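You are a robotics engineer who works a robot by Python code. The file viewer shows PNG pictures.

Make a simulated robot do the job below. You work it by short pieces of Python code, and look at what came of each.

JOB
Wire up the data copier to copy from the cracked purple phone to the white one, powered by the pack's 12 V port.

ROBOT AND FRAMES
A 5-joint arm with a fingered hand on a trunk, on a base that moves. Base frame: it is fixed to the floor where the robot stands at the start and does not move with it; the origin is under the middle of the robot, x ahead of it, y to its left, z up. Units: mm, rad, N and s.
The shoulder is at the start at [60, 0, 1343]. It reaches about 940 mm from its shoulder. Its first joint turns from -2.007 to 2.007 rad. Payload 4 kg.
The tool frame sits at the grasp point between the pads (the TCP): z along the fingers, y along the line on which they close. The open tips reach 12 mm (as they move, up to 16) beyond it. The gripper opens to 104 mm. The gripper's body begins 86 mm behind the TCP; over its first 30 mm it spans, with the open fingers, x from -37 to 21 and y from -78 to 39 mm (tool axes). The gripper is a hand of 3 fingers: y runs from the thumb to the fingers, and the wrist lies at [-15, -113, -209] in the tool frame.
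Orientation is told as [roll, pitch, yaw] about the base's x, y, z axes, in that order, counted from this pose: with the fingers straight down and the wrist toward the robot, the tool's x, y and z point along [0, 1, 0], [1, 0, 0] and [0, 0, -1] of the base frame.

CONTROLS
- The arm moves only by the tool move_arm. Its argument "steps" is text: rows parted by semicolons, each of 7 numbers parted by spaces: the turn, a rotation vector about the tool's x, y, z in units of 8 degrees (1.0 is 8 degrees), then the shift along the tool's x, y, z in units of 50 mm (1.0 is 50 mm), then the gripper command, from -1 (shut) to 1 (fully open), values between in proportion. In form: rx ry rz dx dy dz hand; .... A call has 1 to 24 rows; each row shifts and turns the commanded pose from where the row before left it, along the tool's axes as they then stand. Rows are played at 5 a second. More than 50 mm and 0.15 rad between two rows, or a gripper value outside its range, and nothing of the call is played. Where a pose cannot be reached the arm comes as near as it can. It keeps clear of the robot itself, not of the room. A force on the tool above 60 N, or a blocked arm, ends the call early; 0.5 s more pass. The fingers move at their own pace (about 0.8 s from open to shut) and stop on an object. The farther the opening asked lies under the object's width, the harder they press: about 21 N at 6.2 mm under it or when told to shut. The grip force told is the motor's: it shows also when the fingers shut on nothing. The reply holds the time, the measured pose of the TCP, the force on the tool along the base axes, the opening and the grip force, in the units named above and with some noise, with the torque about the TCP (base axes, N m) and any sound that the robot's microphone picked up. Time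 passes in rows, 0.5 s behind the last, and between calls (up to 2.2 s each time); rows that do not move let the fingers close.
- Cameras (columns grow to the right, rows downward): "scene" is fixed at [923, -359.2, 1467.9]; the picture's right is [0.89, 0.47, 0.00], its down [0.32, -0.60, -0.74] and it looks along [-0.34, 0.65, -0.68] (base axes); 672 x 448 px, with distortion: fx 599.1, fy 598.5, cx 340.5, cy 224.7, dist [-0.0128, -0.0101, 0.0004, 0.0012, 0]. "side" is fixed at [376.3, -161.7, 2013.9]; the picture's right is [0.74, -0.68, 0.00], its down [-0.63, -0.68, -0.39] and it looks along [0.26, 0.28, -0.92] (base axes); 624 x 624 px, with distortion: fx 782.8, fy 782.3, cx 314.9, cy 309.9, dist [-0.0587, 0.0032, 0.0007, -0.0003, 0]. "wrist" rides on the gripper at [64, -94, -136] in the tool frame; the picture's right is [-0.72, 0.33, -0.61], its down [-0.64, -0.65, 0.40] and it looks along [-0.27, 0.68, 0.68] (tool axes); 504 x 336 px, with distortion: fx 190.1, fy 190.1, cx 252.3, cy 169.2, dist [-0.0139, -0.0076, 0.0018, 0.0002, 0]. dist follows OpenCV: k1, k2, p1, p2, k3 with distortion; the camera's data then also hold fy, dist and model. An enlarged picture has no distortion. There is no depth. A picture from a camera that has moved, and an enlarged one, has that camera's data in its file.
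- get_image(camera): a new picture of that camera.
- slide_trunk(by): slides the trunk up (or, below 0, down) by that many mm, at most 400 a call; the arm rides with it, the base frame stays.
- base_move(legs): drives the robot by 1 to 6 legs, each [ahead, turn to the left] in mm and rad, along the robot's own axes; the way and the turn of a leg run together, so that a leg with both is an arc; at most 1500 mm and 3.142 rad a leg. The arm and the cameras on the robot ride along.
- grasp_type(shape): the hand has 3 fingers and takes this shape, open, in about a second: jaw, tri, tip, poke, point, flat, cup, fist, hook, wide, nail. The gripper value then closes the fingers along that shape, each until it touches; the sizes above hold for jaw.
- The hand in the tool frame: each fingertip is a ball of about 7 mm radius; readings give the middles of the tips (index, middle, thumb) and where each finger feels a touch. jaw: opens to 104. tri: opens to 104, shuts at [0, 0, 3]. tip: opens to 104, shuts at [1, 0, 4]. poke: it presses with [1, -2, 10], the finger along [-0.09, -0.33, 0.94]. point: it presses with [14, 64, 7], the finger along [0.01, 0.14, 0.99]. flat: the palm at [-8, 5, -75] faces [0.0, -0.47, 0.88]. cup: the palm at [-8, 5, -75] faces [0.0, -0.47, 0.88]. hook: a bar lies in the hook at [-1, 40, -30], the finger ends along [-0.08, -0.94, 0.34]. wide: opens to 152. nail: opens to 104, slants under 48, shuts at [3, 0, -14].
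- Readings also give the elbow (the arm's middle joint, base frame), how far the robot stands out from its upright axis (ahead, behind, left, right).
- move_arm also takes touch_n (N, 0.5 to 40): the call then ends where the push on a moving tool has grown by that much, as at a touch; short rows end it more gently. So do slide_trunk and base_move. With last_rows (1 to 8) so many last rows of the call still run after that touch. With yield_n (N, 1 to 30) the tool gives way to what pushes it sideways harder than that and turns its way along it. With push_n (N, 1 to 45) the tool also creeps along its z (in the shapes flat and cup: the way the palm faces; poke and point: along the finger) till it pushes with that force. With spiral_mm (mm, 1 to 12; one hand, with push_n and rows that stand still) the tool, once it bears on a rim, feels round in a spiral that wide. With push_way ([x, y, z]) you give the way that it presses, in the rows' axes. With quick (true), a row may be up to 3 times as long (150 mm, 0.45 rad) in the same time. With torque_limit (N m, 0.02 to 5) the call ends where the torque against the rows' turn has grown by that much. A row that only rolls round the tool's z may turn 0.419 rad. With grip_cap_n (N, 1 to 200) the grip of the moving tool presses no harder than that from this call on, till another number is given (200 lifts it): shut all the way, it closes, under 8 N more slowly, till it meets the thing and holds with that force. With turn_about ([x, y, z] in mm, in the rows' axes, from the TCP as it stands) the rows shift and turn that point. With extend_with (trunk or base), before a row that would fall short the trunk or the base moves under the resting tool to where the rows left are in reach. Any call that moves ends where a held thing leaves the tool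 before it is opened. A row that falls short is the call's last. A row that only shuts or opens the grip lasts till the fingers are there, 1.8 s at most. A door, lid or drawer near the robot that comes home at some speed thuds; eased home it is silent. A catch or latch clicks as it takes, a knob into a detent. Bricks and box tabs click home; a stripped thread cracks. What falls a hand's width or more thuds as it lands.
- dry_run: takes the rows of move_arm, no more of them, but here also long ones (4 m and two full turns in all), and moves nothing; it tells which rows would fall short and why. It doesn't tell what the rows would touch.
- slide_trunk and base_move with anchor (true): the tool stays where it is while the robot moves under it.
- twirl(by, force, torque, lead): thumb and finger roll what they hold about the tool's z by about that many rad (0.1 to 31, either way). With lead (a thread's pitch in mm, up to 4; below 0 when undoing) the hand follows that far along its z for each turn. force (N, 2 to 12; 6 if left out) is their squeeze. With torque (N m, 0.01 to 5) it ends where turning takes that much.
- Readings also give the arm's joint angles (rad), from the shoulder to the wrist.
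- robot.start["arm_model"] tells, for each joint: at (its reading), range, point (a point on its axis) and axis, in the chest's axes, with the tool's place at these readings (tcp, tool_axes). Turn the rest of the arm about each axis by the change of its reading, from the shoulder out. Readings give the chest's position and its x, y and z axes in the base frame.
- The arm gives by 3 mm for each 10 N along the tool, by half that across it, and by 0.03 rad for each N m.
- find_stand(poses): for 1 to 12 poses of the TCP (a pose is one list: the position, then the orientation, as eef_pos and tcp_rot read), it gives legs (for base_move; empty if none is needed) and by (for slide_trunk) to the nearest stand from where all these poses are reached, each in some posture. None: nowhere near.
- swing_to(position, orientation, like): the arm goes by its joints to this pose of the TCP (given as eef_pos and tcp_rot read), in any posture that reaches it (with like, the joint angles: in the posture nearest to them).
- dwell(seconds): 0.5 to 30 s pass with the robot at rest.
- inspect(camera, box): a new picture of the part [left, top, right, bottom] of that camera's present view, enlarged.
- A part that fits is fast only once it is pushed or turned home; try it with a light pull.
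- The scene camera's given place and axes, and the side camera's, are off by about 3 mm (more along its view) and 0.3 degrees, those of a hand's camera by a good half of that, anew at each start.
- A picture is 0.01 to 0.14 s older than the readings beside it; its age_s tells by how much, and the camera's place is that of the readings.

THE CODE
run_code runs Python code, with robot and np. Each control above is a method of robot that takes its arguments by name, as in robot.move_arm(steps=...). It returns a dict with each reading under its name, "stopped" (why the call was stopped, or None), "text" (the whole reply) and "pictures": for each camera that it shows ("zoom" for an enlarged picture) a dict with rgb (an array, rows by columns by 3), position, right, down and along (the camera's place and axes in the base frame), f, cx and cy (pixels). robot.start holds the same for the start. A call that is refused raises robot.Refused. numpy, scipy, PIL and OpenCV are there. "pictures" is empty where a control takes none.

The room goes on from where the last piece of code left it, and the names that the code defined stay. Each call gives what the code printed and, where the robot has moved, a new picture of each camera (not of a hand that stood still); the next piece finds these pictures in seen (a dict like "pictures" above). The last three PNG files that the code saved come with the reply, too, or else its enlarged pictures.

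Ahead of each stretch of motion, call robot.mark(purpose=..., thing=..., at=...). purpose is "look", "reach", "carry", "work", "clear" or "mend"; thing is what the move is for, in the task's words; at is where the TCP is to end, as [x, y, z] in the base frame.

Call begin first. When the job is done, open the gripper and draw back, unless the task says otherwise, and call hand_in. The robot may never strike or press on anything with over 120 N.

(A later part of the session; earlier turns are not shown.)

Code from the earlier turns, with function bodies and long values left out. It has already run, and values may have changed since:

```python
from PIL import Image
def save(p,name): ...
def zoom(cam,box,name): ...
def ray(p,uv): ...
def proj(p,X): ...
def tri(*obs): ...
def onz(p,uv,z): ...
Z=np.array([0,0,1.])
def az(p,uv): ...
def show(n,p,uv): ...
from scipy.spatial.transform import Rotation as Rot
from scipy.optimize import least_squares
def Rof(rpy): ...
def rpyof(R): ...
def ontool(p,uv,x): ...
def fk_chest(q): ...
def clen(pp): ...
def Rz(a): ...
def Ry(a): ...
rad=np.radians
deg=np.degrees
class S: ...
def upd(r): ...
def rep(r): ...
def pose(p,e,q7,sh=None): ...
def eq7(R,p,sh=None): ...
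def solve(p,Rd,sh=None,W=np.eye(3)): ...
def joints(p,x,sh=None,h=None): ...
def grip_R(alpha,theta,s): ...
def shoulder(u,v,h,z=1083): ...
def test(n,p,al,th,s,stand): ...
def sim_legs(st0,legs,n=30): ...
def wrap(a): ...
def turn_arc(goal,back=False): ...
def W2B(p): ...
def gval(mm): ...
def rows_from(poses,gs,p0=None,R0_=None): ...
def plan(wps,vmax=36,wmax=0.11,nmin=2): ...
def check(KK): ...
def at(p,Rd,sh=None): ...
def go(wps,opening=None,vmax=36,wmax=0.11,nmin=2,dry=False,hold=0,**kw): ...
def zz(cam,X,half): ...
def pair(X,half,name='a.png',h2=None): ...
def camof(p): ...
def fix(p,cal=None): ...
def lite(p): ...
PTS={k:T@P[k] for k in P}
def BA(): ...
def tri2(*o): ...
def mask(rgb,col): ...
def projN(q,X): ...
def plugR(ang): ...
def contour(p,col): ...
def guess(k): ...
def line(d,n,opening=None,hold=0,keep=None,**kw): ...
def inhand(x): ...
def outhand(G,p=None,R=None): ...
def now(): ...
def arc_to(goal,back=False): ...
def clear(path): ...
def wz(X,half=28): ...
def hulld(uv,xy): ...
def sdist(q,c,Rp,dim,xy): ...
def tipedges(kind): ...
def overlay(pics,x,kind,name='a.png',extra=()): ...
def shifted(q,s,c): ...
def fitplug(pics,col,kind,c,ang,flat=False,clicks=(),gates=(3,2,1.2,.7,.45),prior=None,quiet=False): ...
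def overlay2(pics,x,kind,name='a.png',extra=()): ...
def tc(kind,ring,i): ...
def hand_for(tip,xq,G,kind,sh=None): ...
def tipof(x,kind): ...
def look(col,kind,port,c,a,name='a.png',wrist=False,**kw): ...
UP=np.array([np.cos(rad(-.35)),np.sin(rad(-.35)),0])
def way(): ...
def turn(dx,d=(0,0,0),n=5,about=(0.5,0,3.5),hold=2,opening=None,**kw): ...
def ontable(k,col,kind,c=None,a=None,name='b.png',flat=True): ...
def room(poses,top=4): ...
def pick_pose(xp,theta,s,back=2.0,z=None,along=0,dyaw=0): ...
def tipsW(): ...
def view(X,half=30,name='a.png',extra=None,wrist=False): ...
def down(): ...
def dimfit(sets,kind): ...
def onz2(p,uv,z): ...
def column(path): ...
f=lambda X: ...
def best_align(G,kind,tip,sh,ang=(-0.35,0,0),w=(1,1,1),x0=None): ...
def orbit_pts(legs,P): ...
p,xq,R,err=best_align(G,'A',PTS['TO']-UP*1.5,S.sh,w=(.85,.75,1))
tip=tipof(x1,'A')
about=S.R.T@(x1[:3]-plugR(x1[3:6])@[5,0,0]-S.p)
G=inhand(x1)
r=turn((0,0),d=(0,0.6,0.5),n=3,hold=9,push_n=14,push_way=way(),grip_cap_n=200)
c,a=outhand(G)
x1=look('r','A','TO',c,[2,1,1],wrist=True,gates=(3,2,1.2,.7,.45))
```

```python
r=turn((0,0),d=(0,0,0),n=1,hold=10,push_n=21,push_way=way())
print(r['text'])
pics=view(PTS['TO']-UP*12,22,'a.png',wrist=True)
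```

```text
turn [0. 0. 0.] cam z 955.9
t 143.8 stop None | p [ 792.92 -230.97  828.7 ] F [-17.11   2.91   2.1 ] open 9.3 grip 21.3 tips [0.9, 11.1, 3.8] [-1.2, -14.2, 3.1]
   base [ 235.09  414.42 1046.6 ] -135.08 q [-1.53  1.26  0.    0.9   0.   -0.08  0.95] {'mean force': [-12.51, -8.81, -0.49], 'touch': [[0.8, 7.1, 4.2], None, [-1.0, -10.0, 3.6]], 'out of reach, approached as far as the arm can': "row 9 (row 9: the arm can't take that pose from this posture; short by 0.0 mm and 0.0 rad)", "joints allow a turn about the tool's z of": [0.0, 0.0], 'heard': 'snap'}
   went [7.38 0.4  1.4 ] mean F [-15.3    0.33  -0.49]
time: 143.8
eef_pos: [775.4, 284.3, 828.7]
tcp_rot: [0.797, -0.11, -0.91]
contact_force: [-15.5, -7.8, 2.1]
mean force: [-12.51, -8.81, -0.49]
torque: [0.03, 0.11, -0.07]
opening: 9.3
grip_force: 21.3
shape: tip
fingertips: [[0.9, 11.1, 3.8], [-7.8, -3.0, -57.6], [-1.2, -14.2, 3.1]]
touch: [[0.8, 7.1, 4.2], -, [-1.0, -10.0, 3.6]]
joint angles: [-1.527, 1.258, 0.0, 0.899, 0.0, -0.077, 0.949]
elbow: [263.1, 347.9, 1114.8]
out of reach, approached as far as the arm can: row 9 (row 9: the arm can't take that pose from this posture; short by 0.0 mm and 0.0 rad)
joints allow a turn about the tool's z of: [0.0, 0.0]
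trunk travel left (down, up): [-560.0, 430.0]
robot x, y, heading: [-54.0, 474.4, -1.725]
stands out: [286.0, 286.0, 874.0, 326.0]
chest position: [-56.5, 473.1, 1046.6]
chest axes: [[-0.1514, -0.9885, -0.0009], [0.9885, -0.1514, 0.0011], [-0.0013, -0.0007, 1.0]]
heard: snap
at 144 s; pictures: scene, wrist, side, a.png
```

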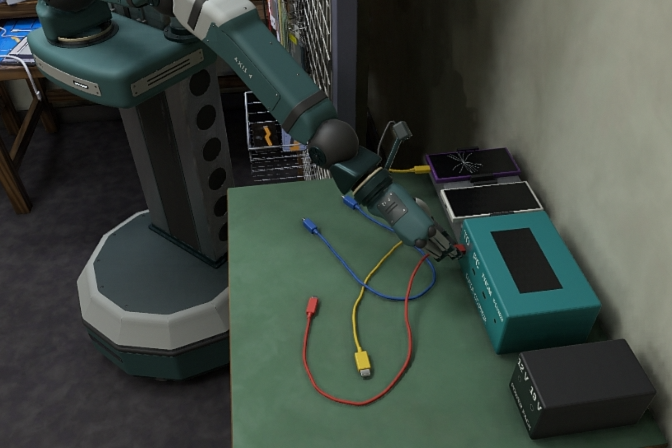

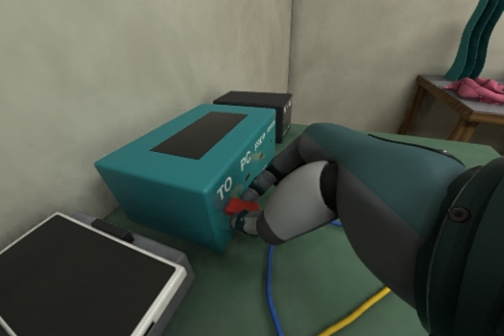

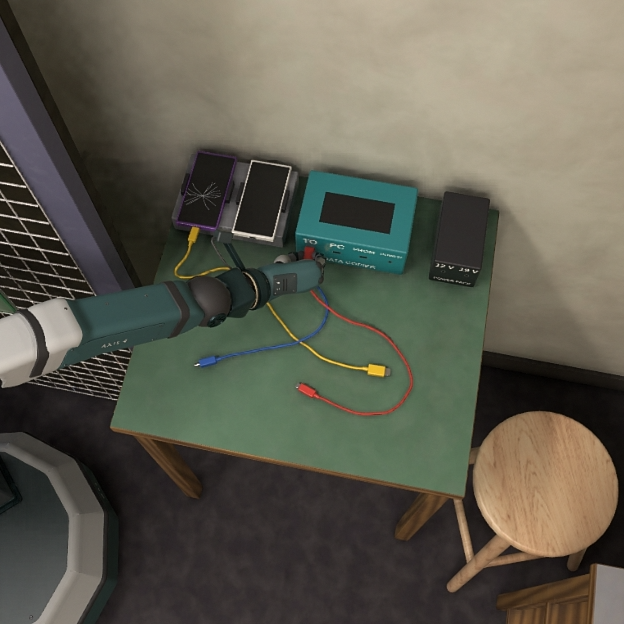

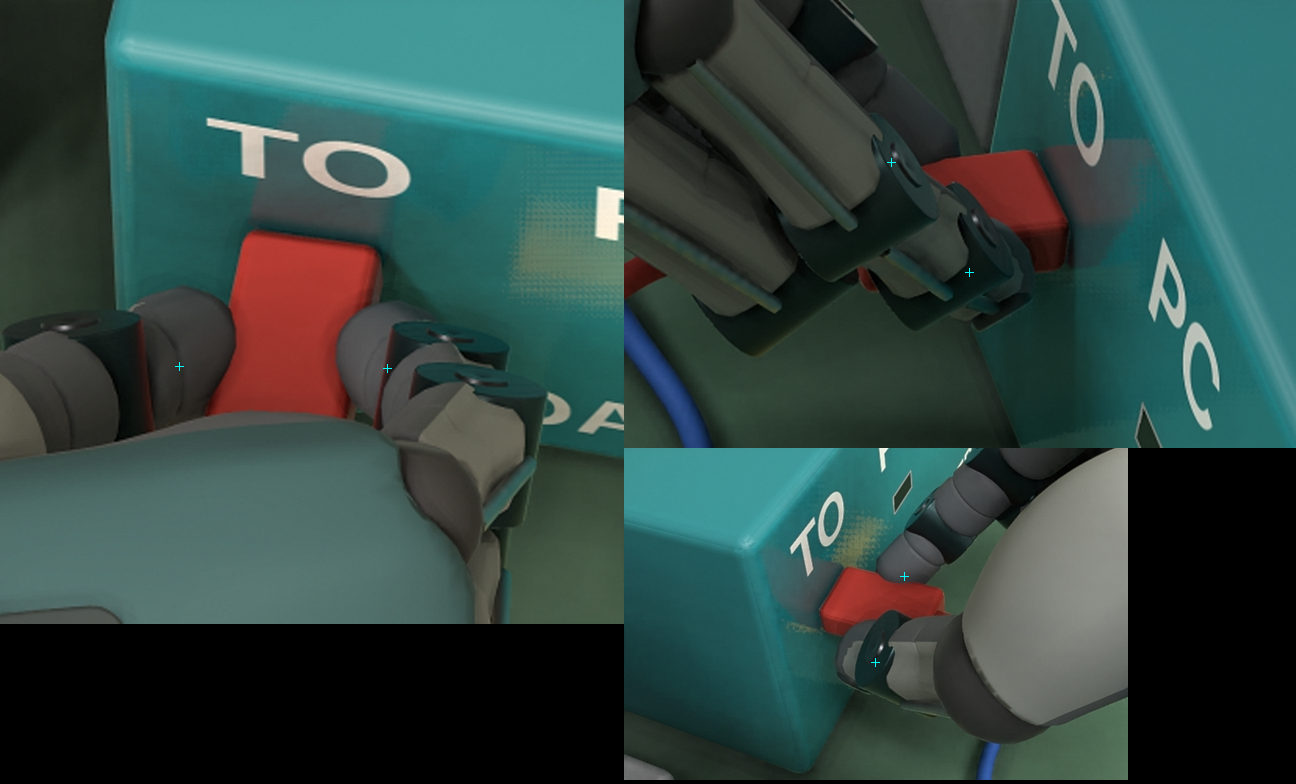

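```python
robot.mark(purpose='work',thing='light pull on the red plug in TO',at=W2B(S.p-UP*3))
r=turn((0,0),d=-UP*10,n=3,hold=3)
pics=view(PTS['TO']-UP*12,22,'a.png',wrist=True)
```

```text
turn [-0.  -0.  -0.5] cam z 957.4
t 145.1 stop None | p [ 790.54 -230.33  829.1 ] F [ 2.34 -0.36 -2.3 ] open 9.2 grip 20.4 tips [1.7, 12.3, 3.7] [0.6, -14.5, 2.6]
   base [ 236.22  414.09 1047.1 ] -135.03 q [-1.52  1.24  0.    0.93  0.   -0.1   0.95] {'mean force': [1.92, -0.37, -1.46], 'touch': [[1.1, 8.4, 3.7], None, [0.7, -8.7, 3.1]], "joints allow a turn about the tool's z of": [0.0, 0.0]}
   went [-2.39  0.64  0.4 ] mean F [ 1.33 -1.44 -1.46]
at 145 s; pictures: scene, wrist, side, a.png
```

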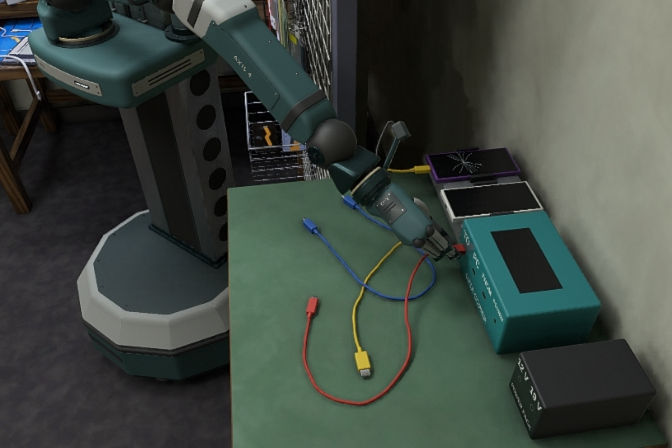

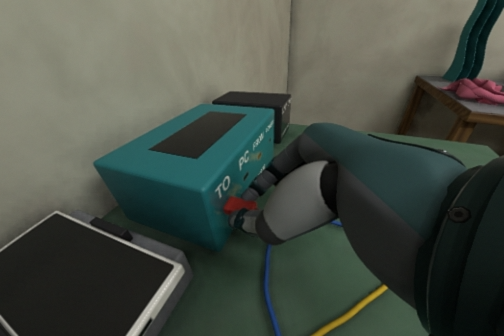

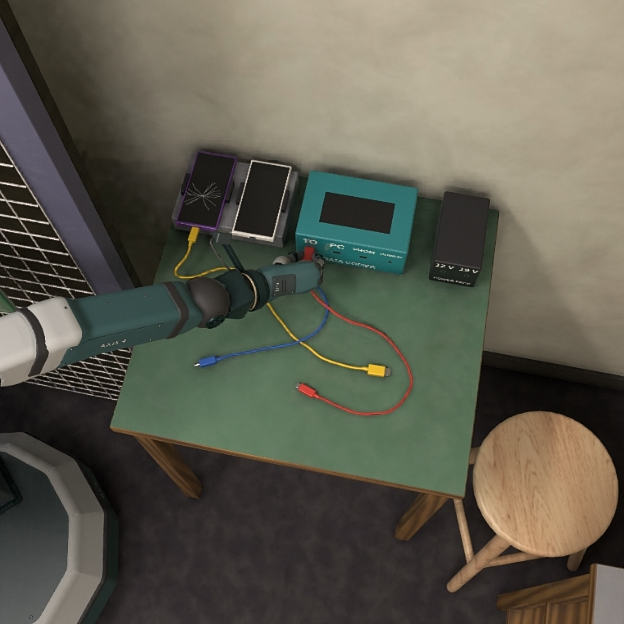

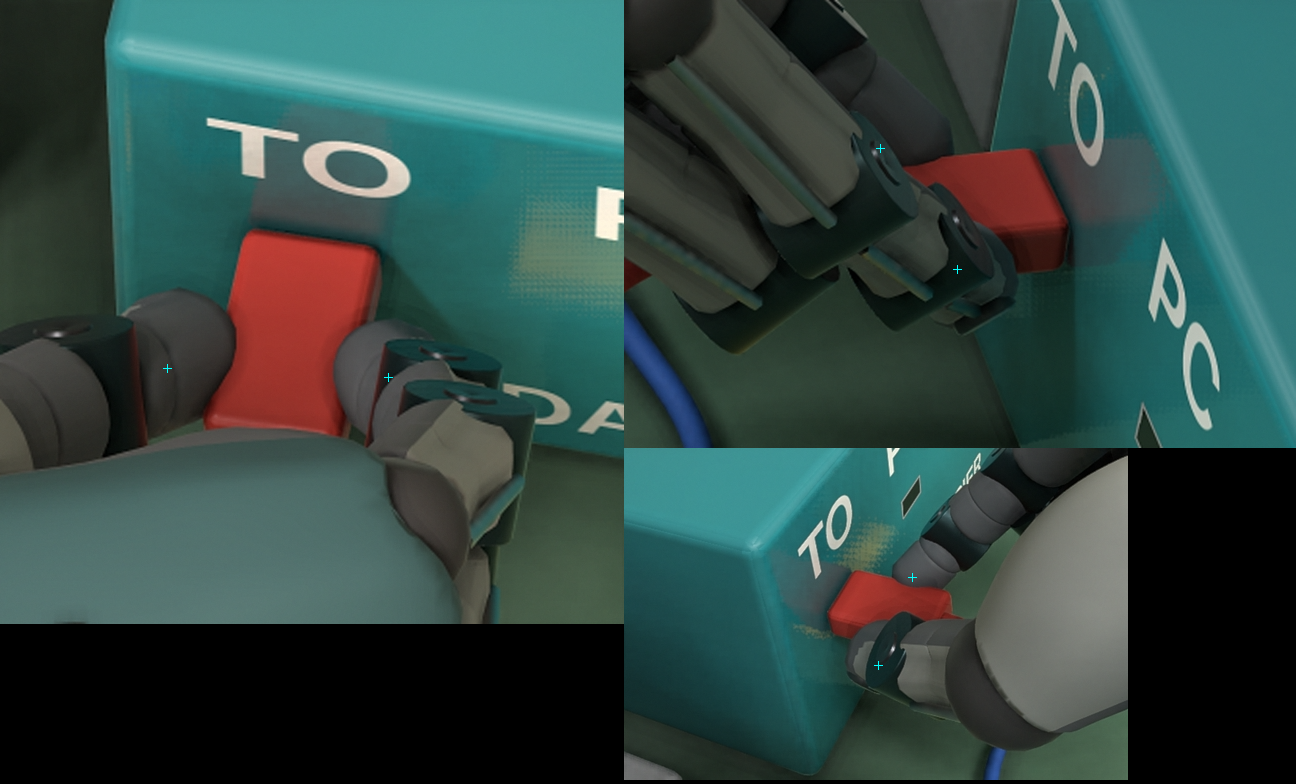

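```python
xr=ontable('rC','r','C',c=[573,-272,784.7],a=[68,0,0],name='a.png')
im=seen['side'];print(onz2(im,(378,370),789))
cy=onz2(im,(377,370),787);cy[2]=784.7
xy=ontable('yA','y','A',c=cy,a=[-85,0,0],name='b.png')
z=robot.inspect(camera='side',box=[130,200,450,520])['pictures']['zoom'];Image.fromarray(z['rgb']).resize((1100,1100),Image.LANCZOS).save('c.png')
for th in (-45,-40,-35,-30):
    p,xq,R,err=pick_pose(xr,th,-1,back=4,z=790.5);print(th,p,deg(xq),err,joints(p,xq))
```

```text
c [ 573.59 -271.11  783.69] yaw/pitch/roll [70.82  0.    0.  ] wrist shift [0. 0.] n [293, 232] rms 0.15
[ 628.83 -379.69  789.  ]
c [ 629.38 -377.14  784.05] yaw/pitch/roll [-88.53  -0.     0.  ] wrist shift [0. 0.] n [354, 252] rms 0.17
-45 [ 572.38 -272.76  790.5 ] [124.47 -56.34] [ 1.15 -1.83  2.92] {'q': array([-1.35,  1.02,  1.4 , -0.25, -0.98]), 'D': 579, 'rho': np.float64(-58.0), 'W': array([ 497., -113.,  950.])}
-40 [ 572.3  -272.99  790.5 ] [127.73 -53.37] [ 0.41 -0.66  0.94] {'q': array([-1.34,  1.02,  1.35, -0.15, -0.93]), 'D': 588, 'rho': np.float64(-58.1), 'W': array([ 501., -122.,  961.])}
-35 [ 572.21 -273.24  790.5 ] [130.87 -50.54] [-0.48  0.78 -0.99] {'q': array([-1.34,  1.03,  1.31, -0.05, -0.88]), 'D': 597, 'rho': np.float64(-58.2), 'W': array([ 505., -132.,  970.])}
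-30 [ 572.12 -273.5   790.5 ] [133.9  -47.85] [-1.53  2.48 -2.84] {'q': array([-1.34,  1.04,  1.25,  0.04, -0.84]), 'D': 606, 'rho': np.float64(-58.4), 'W': array([ 510., -141.,  979.])}
at 145 s; pictures: a.png, b.png, c.png
```

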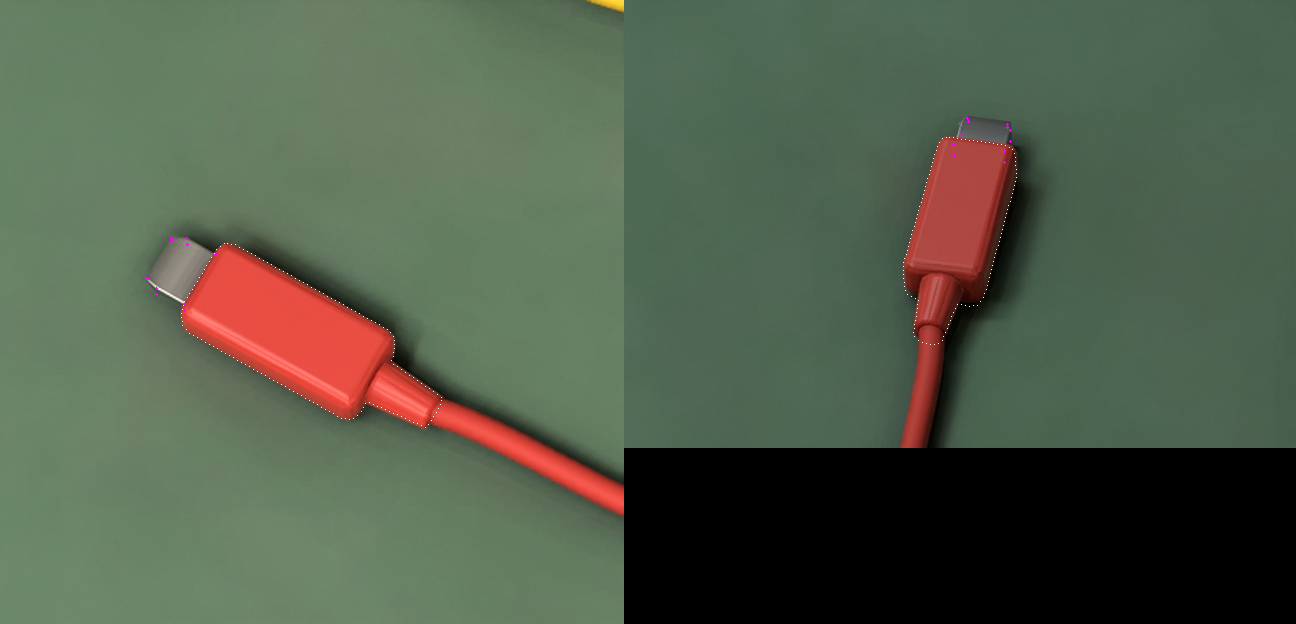

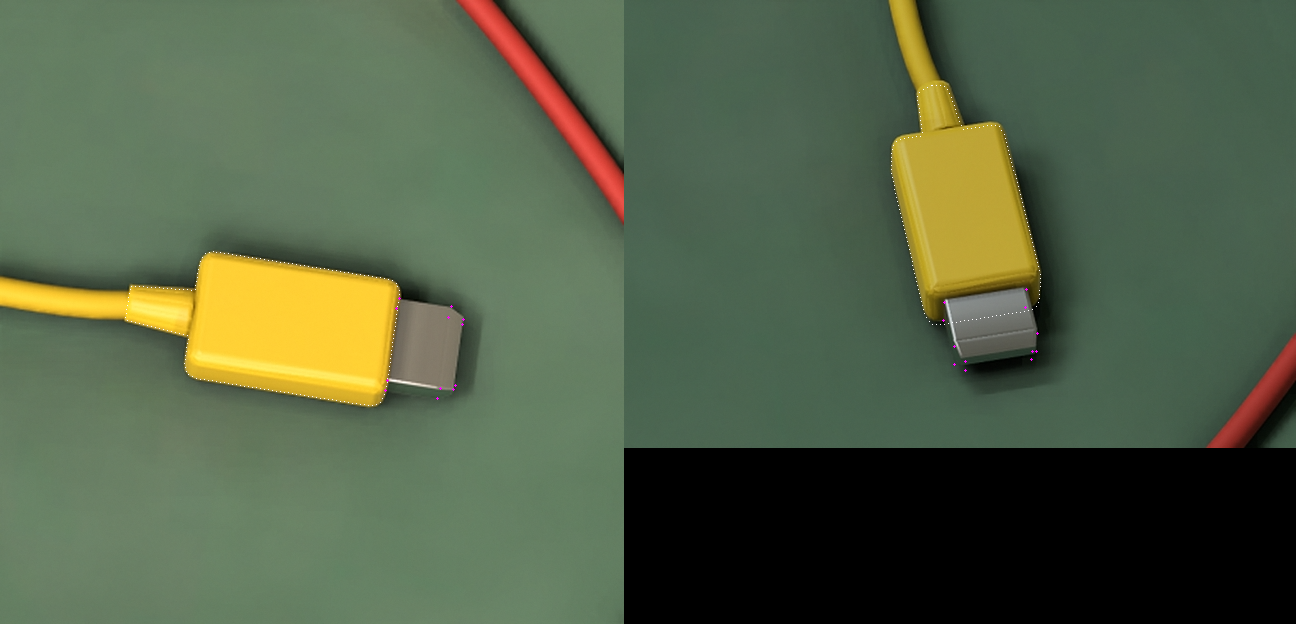

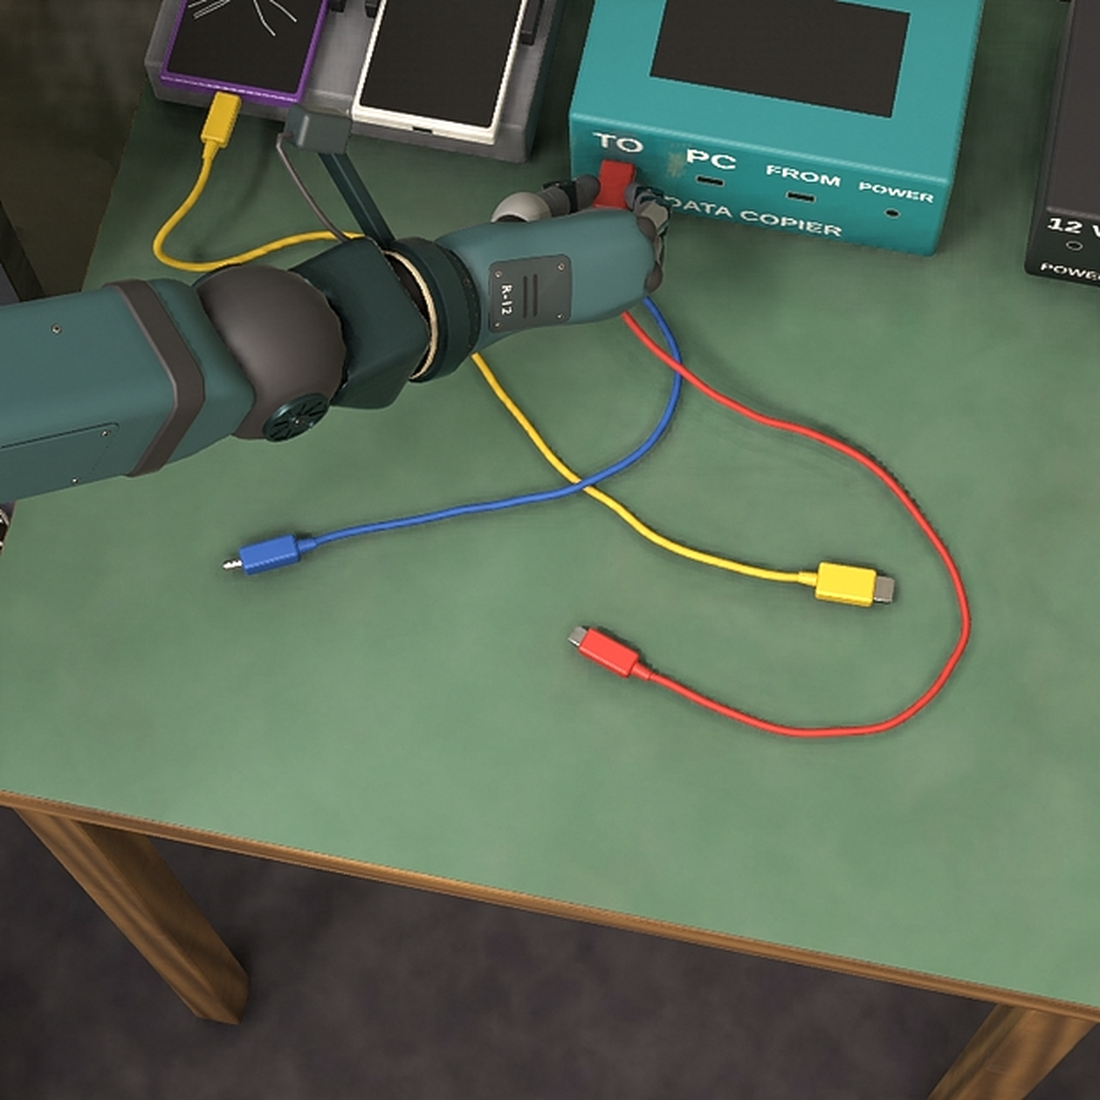

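```python
def go(wps,opening=None,vmax=36,wmax=0.11,nmin=2,dry=False,hold=0,lead=0,**kw):
    poses,KK=plan(wps,vmax,wmax,nmin);ok=check(KK)
    poses=[(S.p.copy(),pose(S.p,*eq7(S.R,S.p))[0])]*lead+poses+[poses[-1]]*hold
    g1=S.g if opening is None else gval(opening);n=len(poses);gs=np.full(n,g1)
    idx=np.unique(np.linspace(0,n-1,min(n,24)).round().astype(int))
    t=robot.dry_run(steps=rows_from([poses[i] for i in idx],gs[idx]))['text']
    if dry: print(n,t);room(poses[1:]);return KK
    assert ok and 'would fall short' not in t,t
    for i in range(0,n,24):
        r=robot.move_arm(steps=rows_from(poses[i:i+24],gs[i:i+24]),**kw);upd(r)
        if r['stopped']: break
    S.g=g1;rep(r);print('   miss',S.p-poses[-1][0],deg(Rot.from_matrix(S.R@poses[-1][1].T).as_rotvec()))
    assert not any('out of reach' in k for k in r),'fell short'
    return r
pp,xq,R,err=pick_pose(xr,-37.5,-1,back=3,z=790.5);print(pp,err)
x0=np.array(eq7(S.R,S.p))
wps=[(S.p+[-14,0,24],x0),(S.p+[-70,-8,52],x0*0.8+xq*0.2),(pp+[14,4,50],xq*0.93+x0*0.07),(pp+[0,0,14],xq)]
KK=go(wps,opening=25,dry=True,lead=1,wmax=0.13);print(KK[:,:3].round(),deg(KK[:,3:]).round())
```

```text
[ 572.58 -272.17  790.5 ] [-0.  0. -0.]
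rows 17 qmin [-1.52  0.93  0.99 -0.12 -0.91] qmax [-1.34  1.19  1.34 -0.02  0.95] Dmax 646 ok
18 every row is in reach
fingertips at the last pose, as now bent (base frame): [[633.0, 125.0, 801.0], [610.0, 150.0, 856.0], [608.0, 118.0, 802.0]]
   room [(13.1, ('idx', 'table')), (13.1, ('thumb', 'table')), (14.6, ('idx', 'copier')), (15.4, ('thumb', 'copier'))]
[[ 784. -230.  842.]
 [ 763. -231.  864.]
 [ 744. -234.  875.]
 [ 729. -237.  880.]
 [ 713. -240.  881.]
 [ 698. -242.  880.]
 [ 684. -245.  879.]
 [ 671. -248.  877.]
 [ 659. -250.  875.]
 [ 647. -253.  872.]
 [ 635. -256.  867.]
 [ 623. -259.  862.]
 [ 611. -262.  856.]
 [ 599. -265.  848.]
 [ 585. -269.  839.]
 [ 576. -271.  814.]
 [ 573. -272.  804.]] [[119.  54.]
 [119.  52.]
 [120.  44.]
 [121.  37.]
 [121.  29.]
 [122.  22.]
 [123.  14.]
 [124.   7.]
 [124.  -0.]
 [125.  -8.]
 [126. -15.]
 [127. -23.]
 [127. -30.]
 [128. -38.]
 [129. -45.]
 [129. -50.]
 [129. -52.]]
at 145 s; pictures: scene, wrist, side
```

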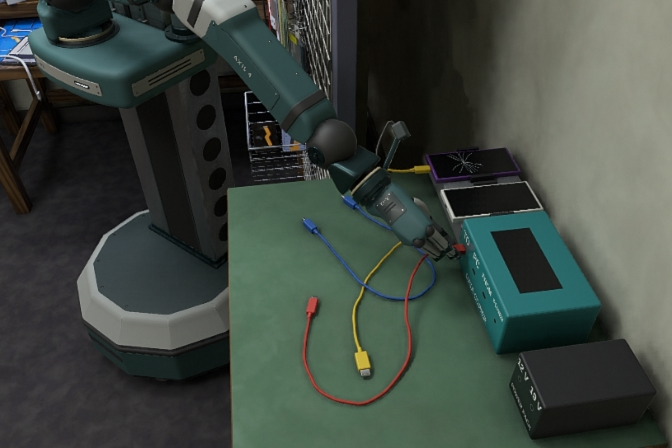

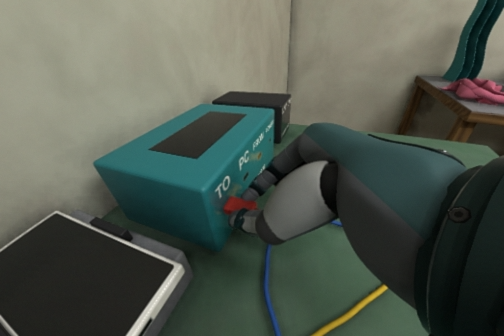

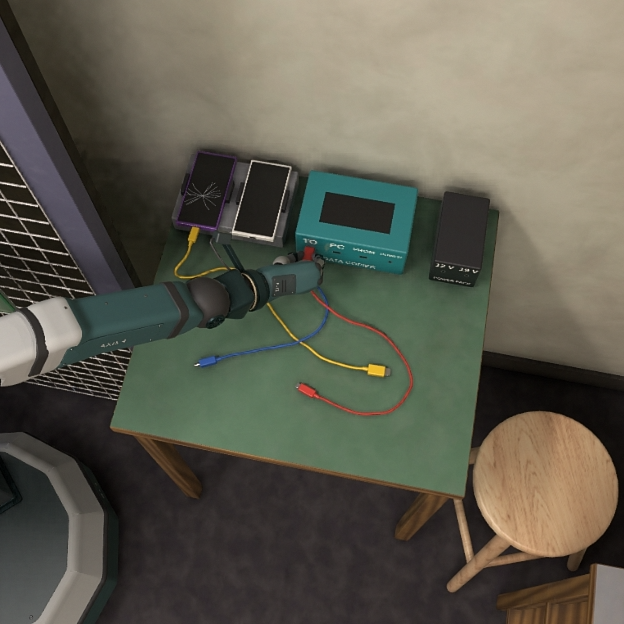

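```python
robot.mark(purpose='reach',thing='small plug of the red cable',at=W2B(pp))
go(wps,opening=25,lead=1,wmax=0.13,hold=1)
print(tipsW())
pics=view(xr[:3]+[0,0,8],30,'a.png',wrist=True)
pair(PTS['TO']-UP*12,22,'b.png')
```

```text
rows 17 qmin [-1.52  0.93  0.99 -0.12 -0.91] qmax [-1.34  1.19  1.34 -0.02  0.95] Dmax 646 ok
t 150.1 stop None | p [ 571.8  -271.16  803.3 ] F [-0.82 -0.27 -0.3 ] open 25.0 grip 0.0 tips [-0.1, 19.7, 3.5] [-0.2, -21.1, 3.2]
   base [ 235.86  414.11 1047.1 ] -135.08 q [-1.34  1.    0.    1.35  0.   -0.1  -0.9 ] {"joints allow a turn about the tool's z of": [0.0, 0.0]}
   miss [-0.78  1.01 -1.2 ] [-0.25 -0.28 -0.12]
[array([ 589.67, -279.77,  800.71]), array([ 551.2 , -266.18,  800.76])]
at 150 s; pictures: scene, wrist, side, a.png, b.png
```

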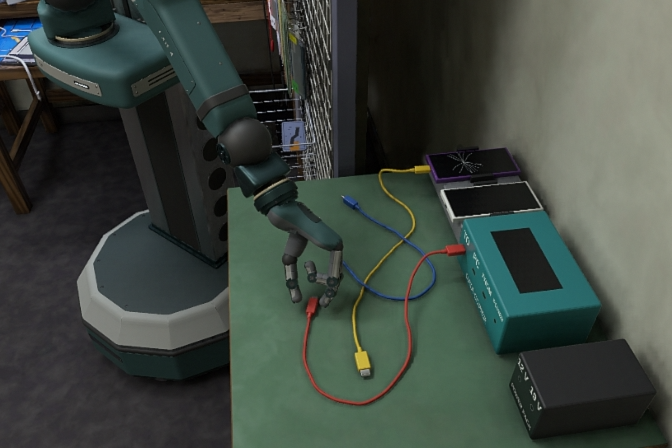

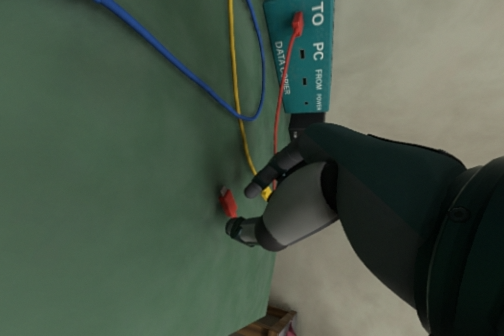

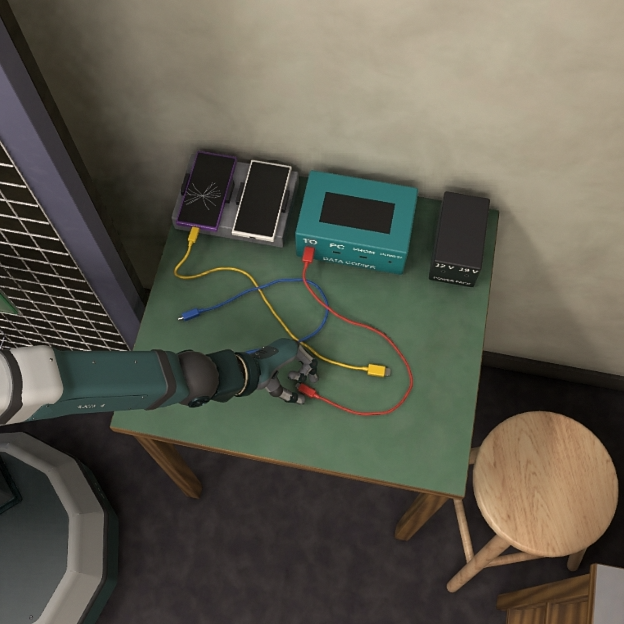

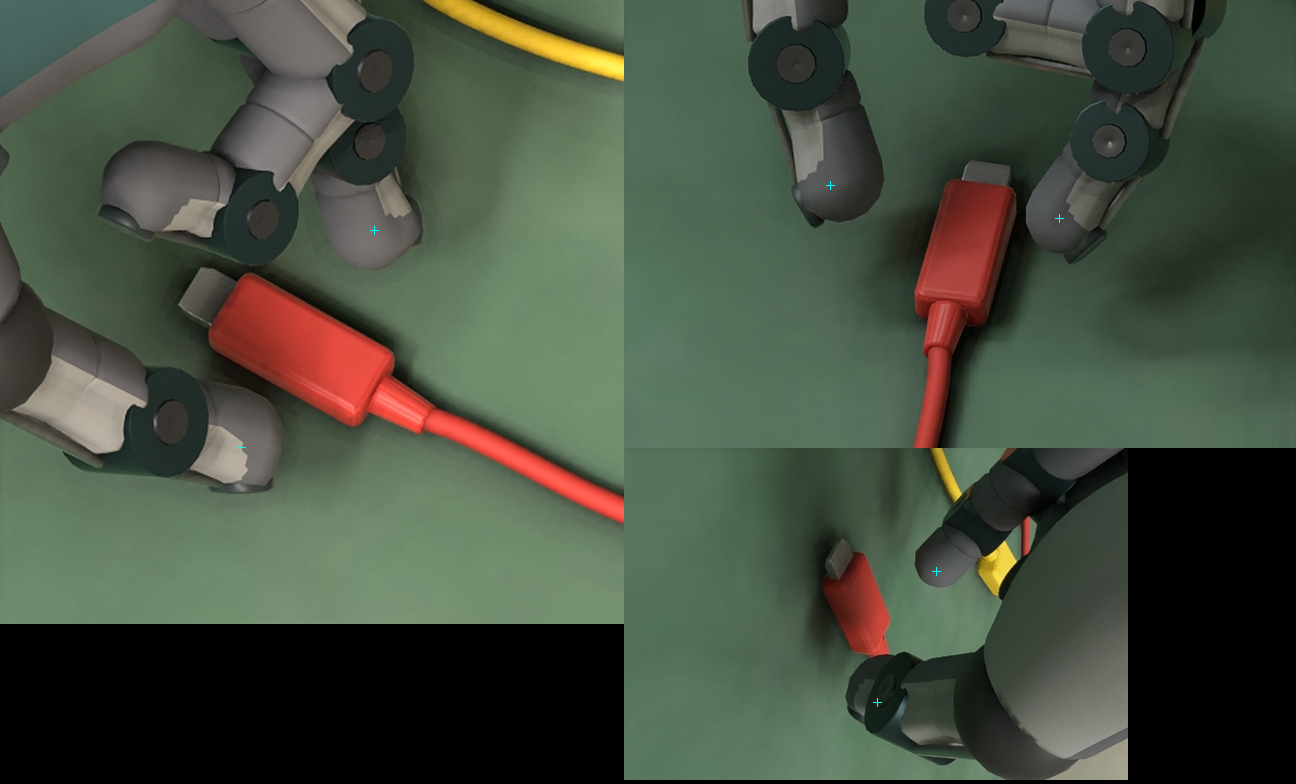

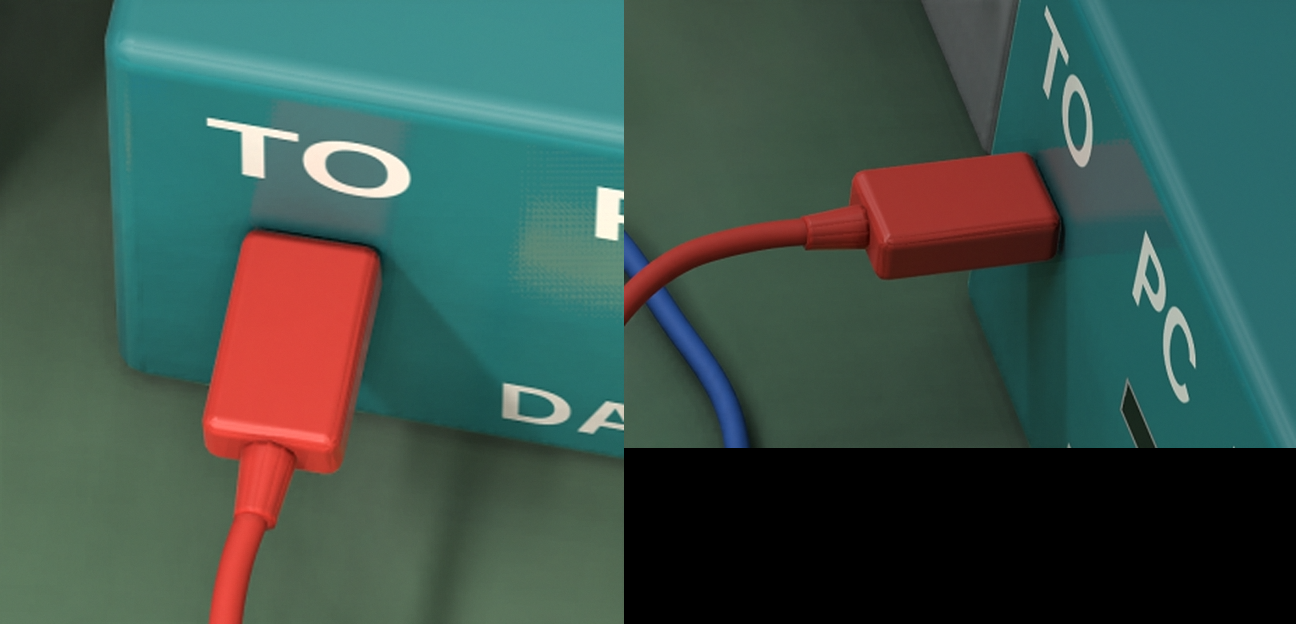

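```python
bi=tri2((pics[0],(369,220)),(pics[1],(1065-624,214)));bt=tri2((pics[0],(230,438)),(pics[1],(838-624,176)));print(bi,bt)
Rp=plugR(xr[3:6])
for b in (bi,bt):
    b=b[0] if isinstance(b,tuple) else b
    print(Rp.T@(b-xr[:3]))
for b in tipsW(): print(Rp.T@(b-xr[:3]))
```

```text
(array([ 591.07, -278.67,  800.42]), [0.18, 0.18]) (array([ 552.6 , -264.12,  800.43]), [0.14, 0.14])
[ -1.39 -18.99  16.73]
[-0.29 22.12 16.74]
[ -2.89 -18.04  17.02]
[-2.7  22.76 17.07]
at 150 s; pictures: none, as the robot has not moved
```

```python
d=Rp@np.array([-1.7,-1.6,-12.3])
line(d,3,opening=21,hold=0)
line((0,0,0),1,hold=3,push_n=2.5,push_way=down())
print(tipsW())
line((0,0,0),1,opening=0,hold=6,push_n=2.5,push_way=down(),grip_cap_n=6)
print(tipsW())
pics=[zz('side',xr[:3],20),zz('scene',xr[:3],18),wz(xr[:3],26)]
x1=fitplug(pics,'r','C',xr[:3],xr[3:6],gates=(3,2,1.2,.7,.45));overlay2(pics,x1,'C','a.png')
Rp=plugR(x1[3:6])
for t in tipsW(): print(Rp.T@(t-x1[:3]))
```

```text
t 151.2 stop None | p [ 573.42 -270.98  793.4 ] F [-0.06 -0.08  1.  ] open 20.4 grip 0.0 tips [0.4, 17.4, 3.6] [0.6, -17.9, 3.0]
   base [ 235.78  414.17 1047.1 ] -135.08 q [-1.34  1.02  0.    1.33  0.   -0.11 -0.9 ] {'touch': [None, None, [3.1, -21.0, 11.8]], "joints allow a turn about the tool's z of": [0.0, 0.0]}
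   went [ 1.62  0.17 -9.9 ]
t 152.3 stop None | p [ 572.16 -271.18  791.5 ] F [ 0.34 -0.38  3.  ] open 22.9 grip 0.0 tips [0.4, 17.4, 3.6] [0.5, -18.5, 3.1]
   base [ 234.15  414.99 1047.3 ] -135.08 q [-1.34  1.02  0.    1.34  0.   -0.11 -0.9 ] {'mean force': [0.41, 0.44, 1.87], 'touch': [[2.8, 18.9, 12.1], None, [3.1, -21.7, 11.7]], "joints allow a turn about the tool's z of": [0.0, 0.0]}
   went [-1.26 -0.19 -1.9 ]
[array([ 587.98, -278.71,  788.51]), array([ 554.22, -266.48,  788.63])]
t 154.2 stop None | p [ 573.47 -271.76  793.2 ] F [0.96 0.29 1.8 ] open 6.8 grip 5.8 tips [1.4, 10.1, 3.7] [-0.2, -13.4, 3.1]
   base [ 234.07  415.05 1047.3 ] -135.09 q [-1.34  1.02  0.    1.33  0.   -0.11 -0.9 ] {'mean force': [0.4, 0.55, 3.02], 'touch': [[2.0, 6.9, 5.3], None, [0.1, -8.2, 4.4]], "joints allow a turn about the tool's z of": [0.0, 0.0]}
   went [ 1.31 -0.59  1.7 ]
[array([ 582.64, -276.21,  789.5 ]), array([ 560.17, -269.25,  790.74])]
c [ 571.64 -269.98  783.45] yaw/pitch/roll [73.23  0.06  6.71] wrist shift [ 2.02 -0.82] n [246, 207, 109] rms 0.18
[ -2.78 -11.54   7.45]
[-2.6  11.97  5.93]
at 154 s; pictures: scene, wrist, side, a.png
```

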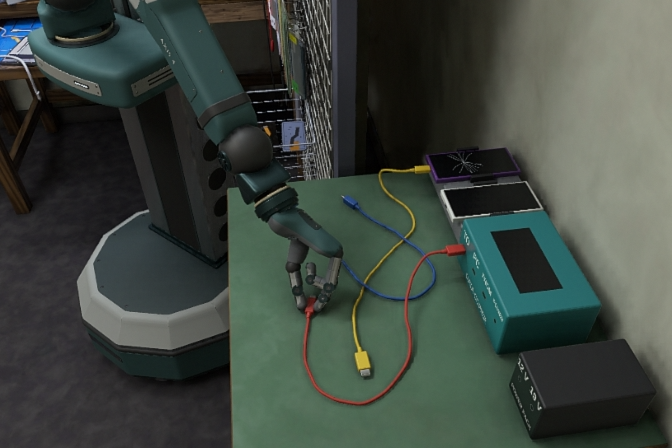

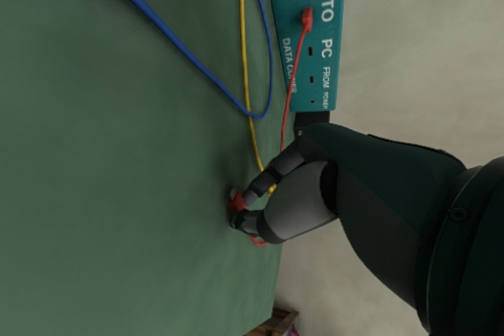

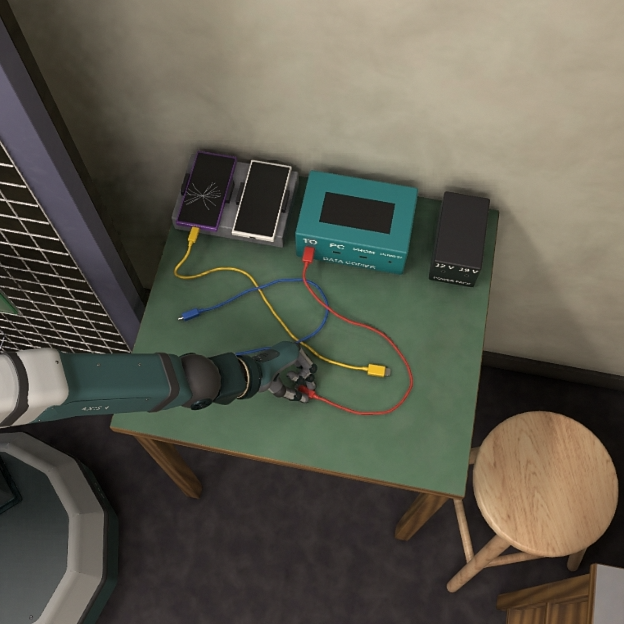

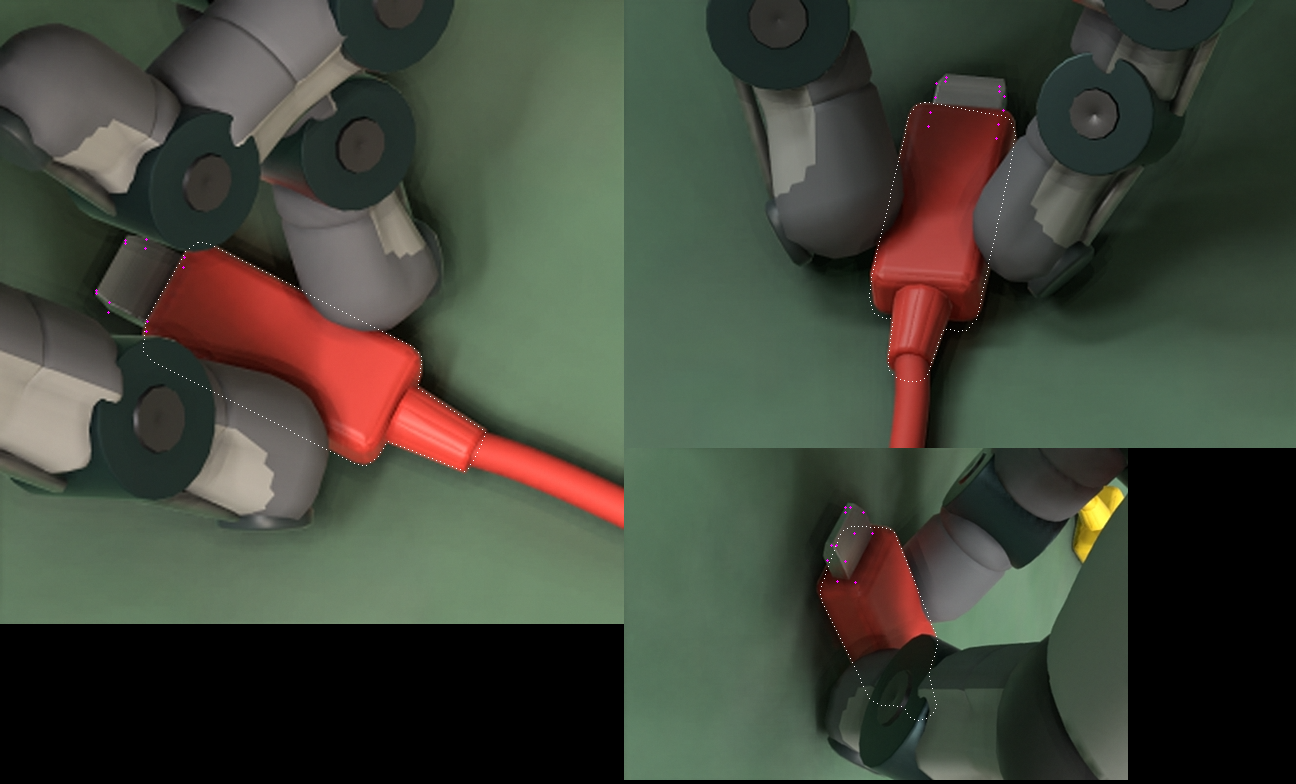

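```python
def level(p,th,s=-1,roll=0,sh=None,x0=None):
    f=lambda x:[pose(p,*x,sh)[0][2,1]-np.sin(rad(roll)),pose(p,*x,sh)[0][2,0]+s*np.sin(rad(th))]
    return least_squares(f,np.array([rad(135),-s*rad(th)*1.2]) if x0 is None else x0).x
def about_pose(c,th,s=-1,about=(0.6,-1.5,3.4),roll=0,sh=None):
    p=np.array(c,float)
    for _ in range(3): xq=level(p,th,s,roll,sh);R=pose(p,*xq,sh)[0];p=np.array(c,float)-R@np.array(about,float)
    return p,xq,R
def halpha(R,s=-1): v=s*np.cross(R[:,1],Z);return deg(np.arctan2(v[1],v[0]))
AB=np.array([0.6,-1.5,3.4]);c0=S.p+S.R@AB;a0=rad(halpha(S.R));print(c0,deg(a0),deg(np.arcsin(S.R[2,0])))
arc=[]
for th in (-20,-5,10,25,40,55):
    a=rad(halpha(about_pose(c0,th)[2]));c=c0+28*np.array([np.sin(a0)-np.sin(a),np.cos(a)-np.cos(a0),0]);c[2]+=np.interp(th,[-37,-20,25,45],[0,1.6,2.0,2.4])
    p,xq,R=about_pose(c,th);arc.append((p,xq));print(th,c,p,deg(xq),halpha(R).round(1))
go(arc,dry=True,wmax=0.1)
robot.mark(purpose='carry',thing='small plug of the red cable, turning it toward the phone',at=W2B(arc[-1][0]))
go(arc[:3],wmax=0.1)
c=np.mean(tipsW(),0);al=halpha(S.R);c=c+3*np.array([np.cos(rad(al)),np.sin(rad(al)),0]);c[2]=785
pics=view(c,24,'a.png',wrist=True)
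```

```text
[ 571.55 -272.78  790.12] 70.58378769494833 -37.46966110554228
-20 [ 574.91 -266.18  791.72] [ 576.49 -266.53  795.12] [138.63 -31.17] 55.9
-5 [ 581.37 -259.52  791.86] [ 582.05 -260.9   795.3 ] [142.71  -8.27] 37.5
10 [ 590.46 -255.11  791.99] [ 589.78 -256.89  795.23] [141.86  16.33] 17.5
25 [ 598.72 -254.09  792.12] [ 596.76 -255.63  794.95] [136.37  37.77] 1.0
40 [ 604.29 -254.81  792.42] [ 601.42 -255.82  794.64] [127.72  54.35] -10.2
55 [ 607.57 -255.79  792.52] [ 604.14 -256.3   793.98] [117.26  67.15] -17.1
rows 24 qmin [-1.35  1.02  1.09 -0.51 -0.86] qmax [-1.31  1.08  1.49  0.32  1.17] Dmax 632 ok
24 every row is in reach
fingertips at the last pose, as now bent (base frame): [[645.0, 143.0, 791.0], [589.0, 139.0, 817.0], [636.0, 164.0, 790.0]]
   room [(2.4, ('thumb', 'table')), (2.6, ('idx', 'table')), (9.9, ('midPIP', 'table')), (12.2, ('midDIP', 'table'))]
rows 14 qmin [-1.35  1.03  1.09 -0.07 -0.86] qmax [-1.32  1.08  1.31  0.32  0.29] Dmax 632 ok
t 157.5 stop None | p [ 587.78 -257.72  793.  ] F [-0.36 -0.48  1.7 ] open 5.3 grip 3.2 tips [1.2, 11.4, 4.8] [1.3, -12.7, 2.5]
   base [ 234.11  414.77 1047.3 ] -135.08 q [-1.31  1.06  0.    1.15  0.    0.26  0.28] {'touch': [[1.8, 5.8, 5.5], None, [0.9, -7.7, 6.3]], "joints allow a turn about the tool's z of": [0.0, 0.0]}
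   miss [-2.   -0.83 -2.23] [ 0.05  0.23 -0.05]
at 158 s; pictures: scene, wrist, side, a.png
```

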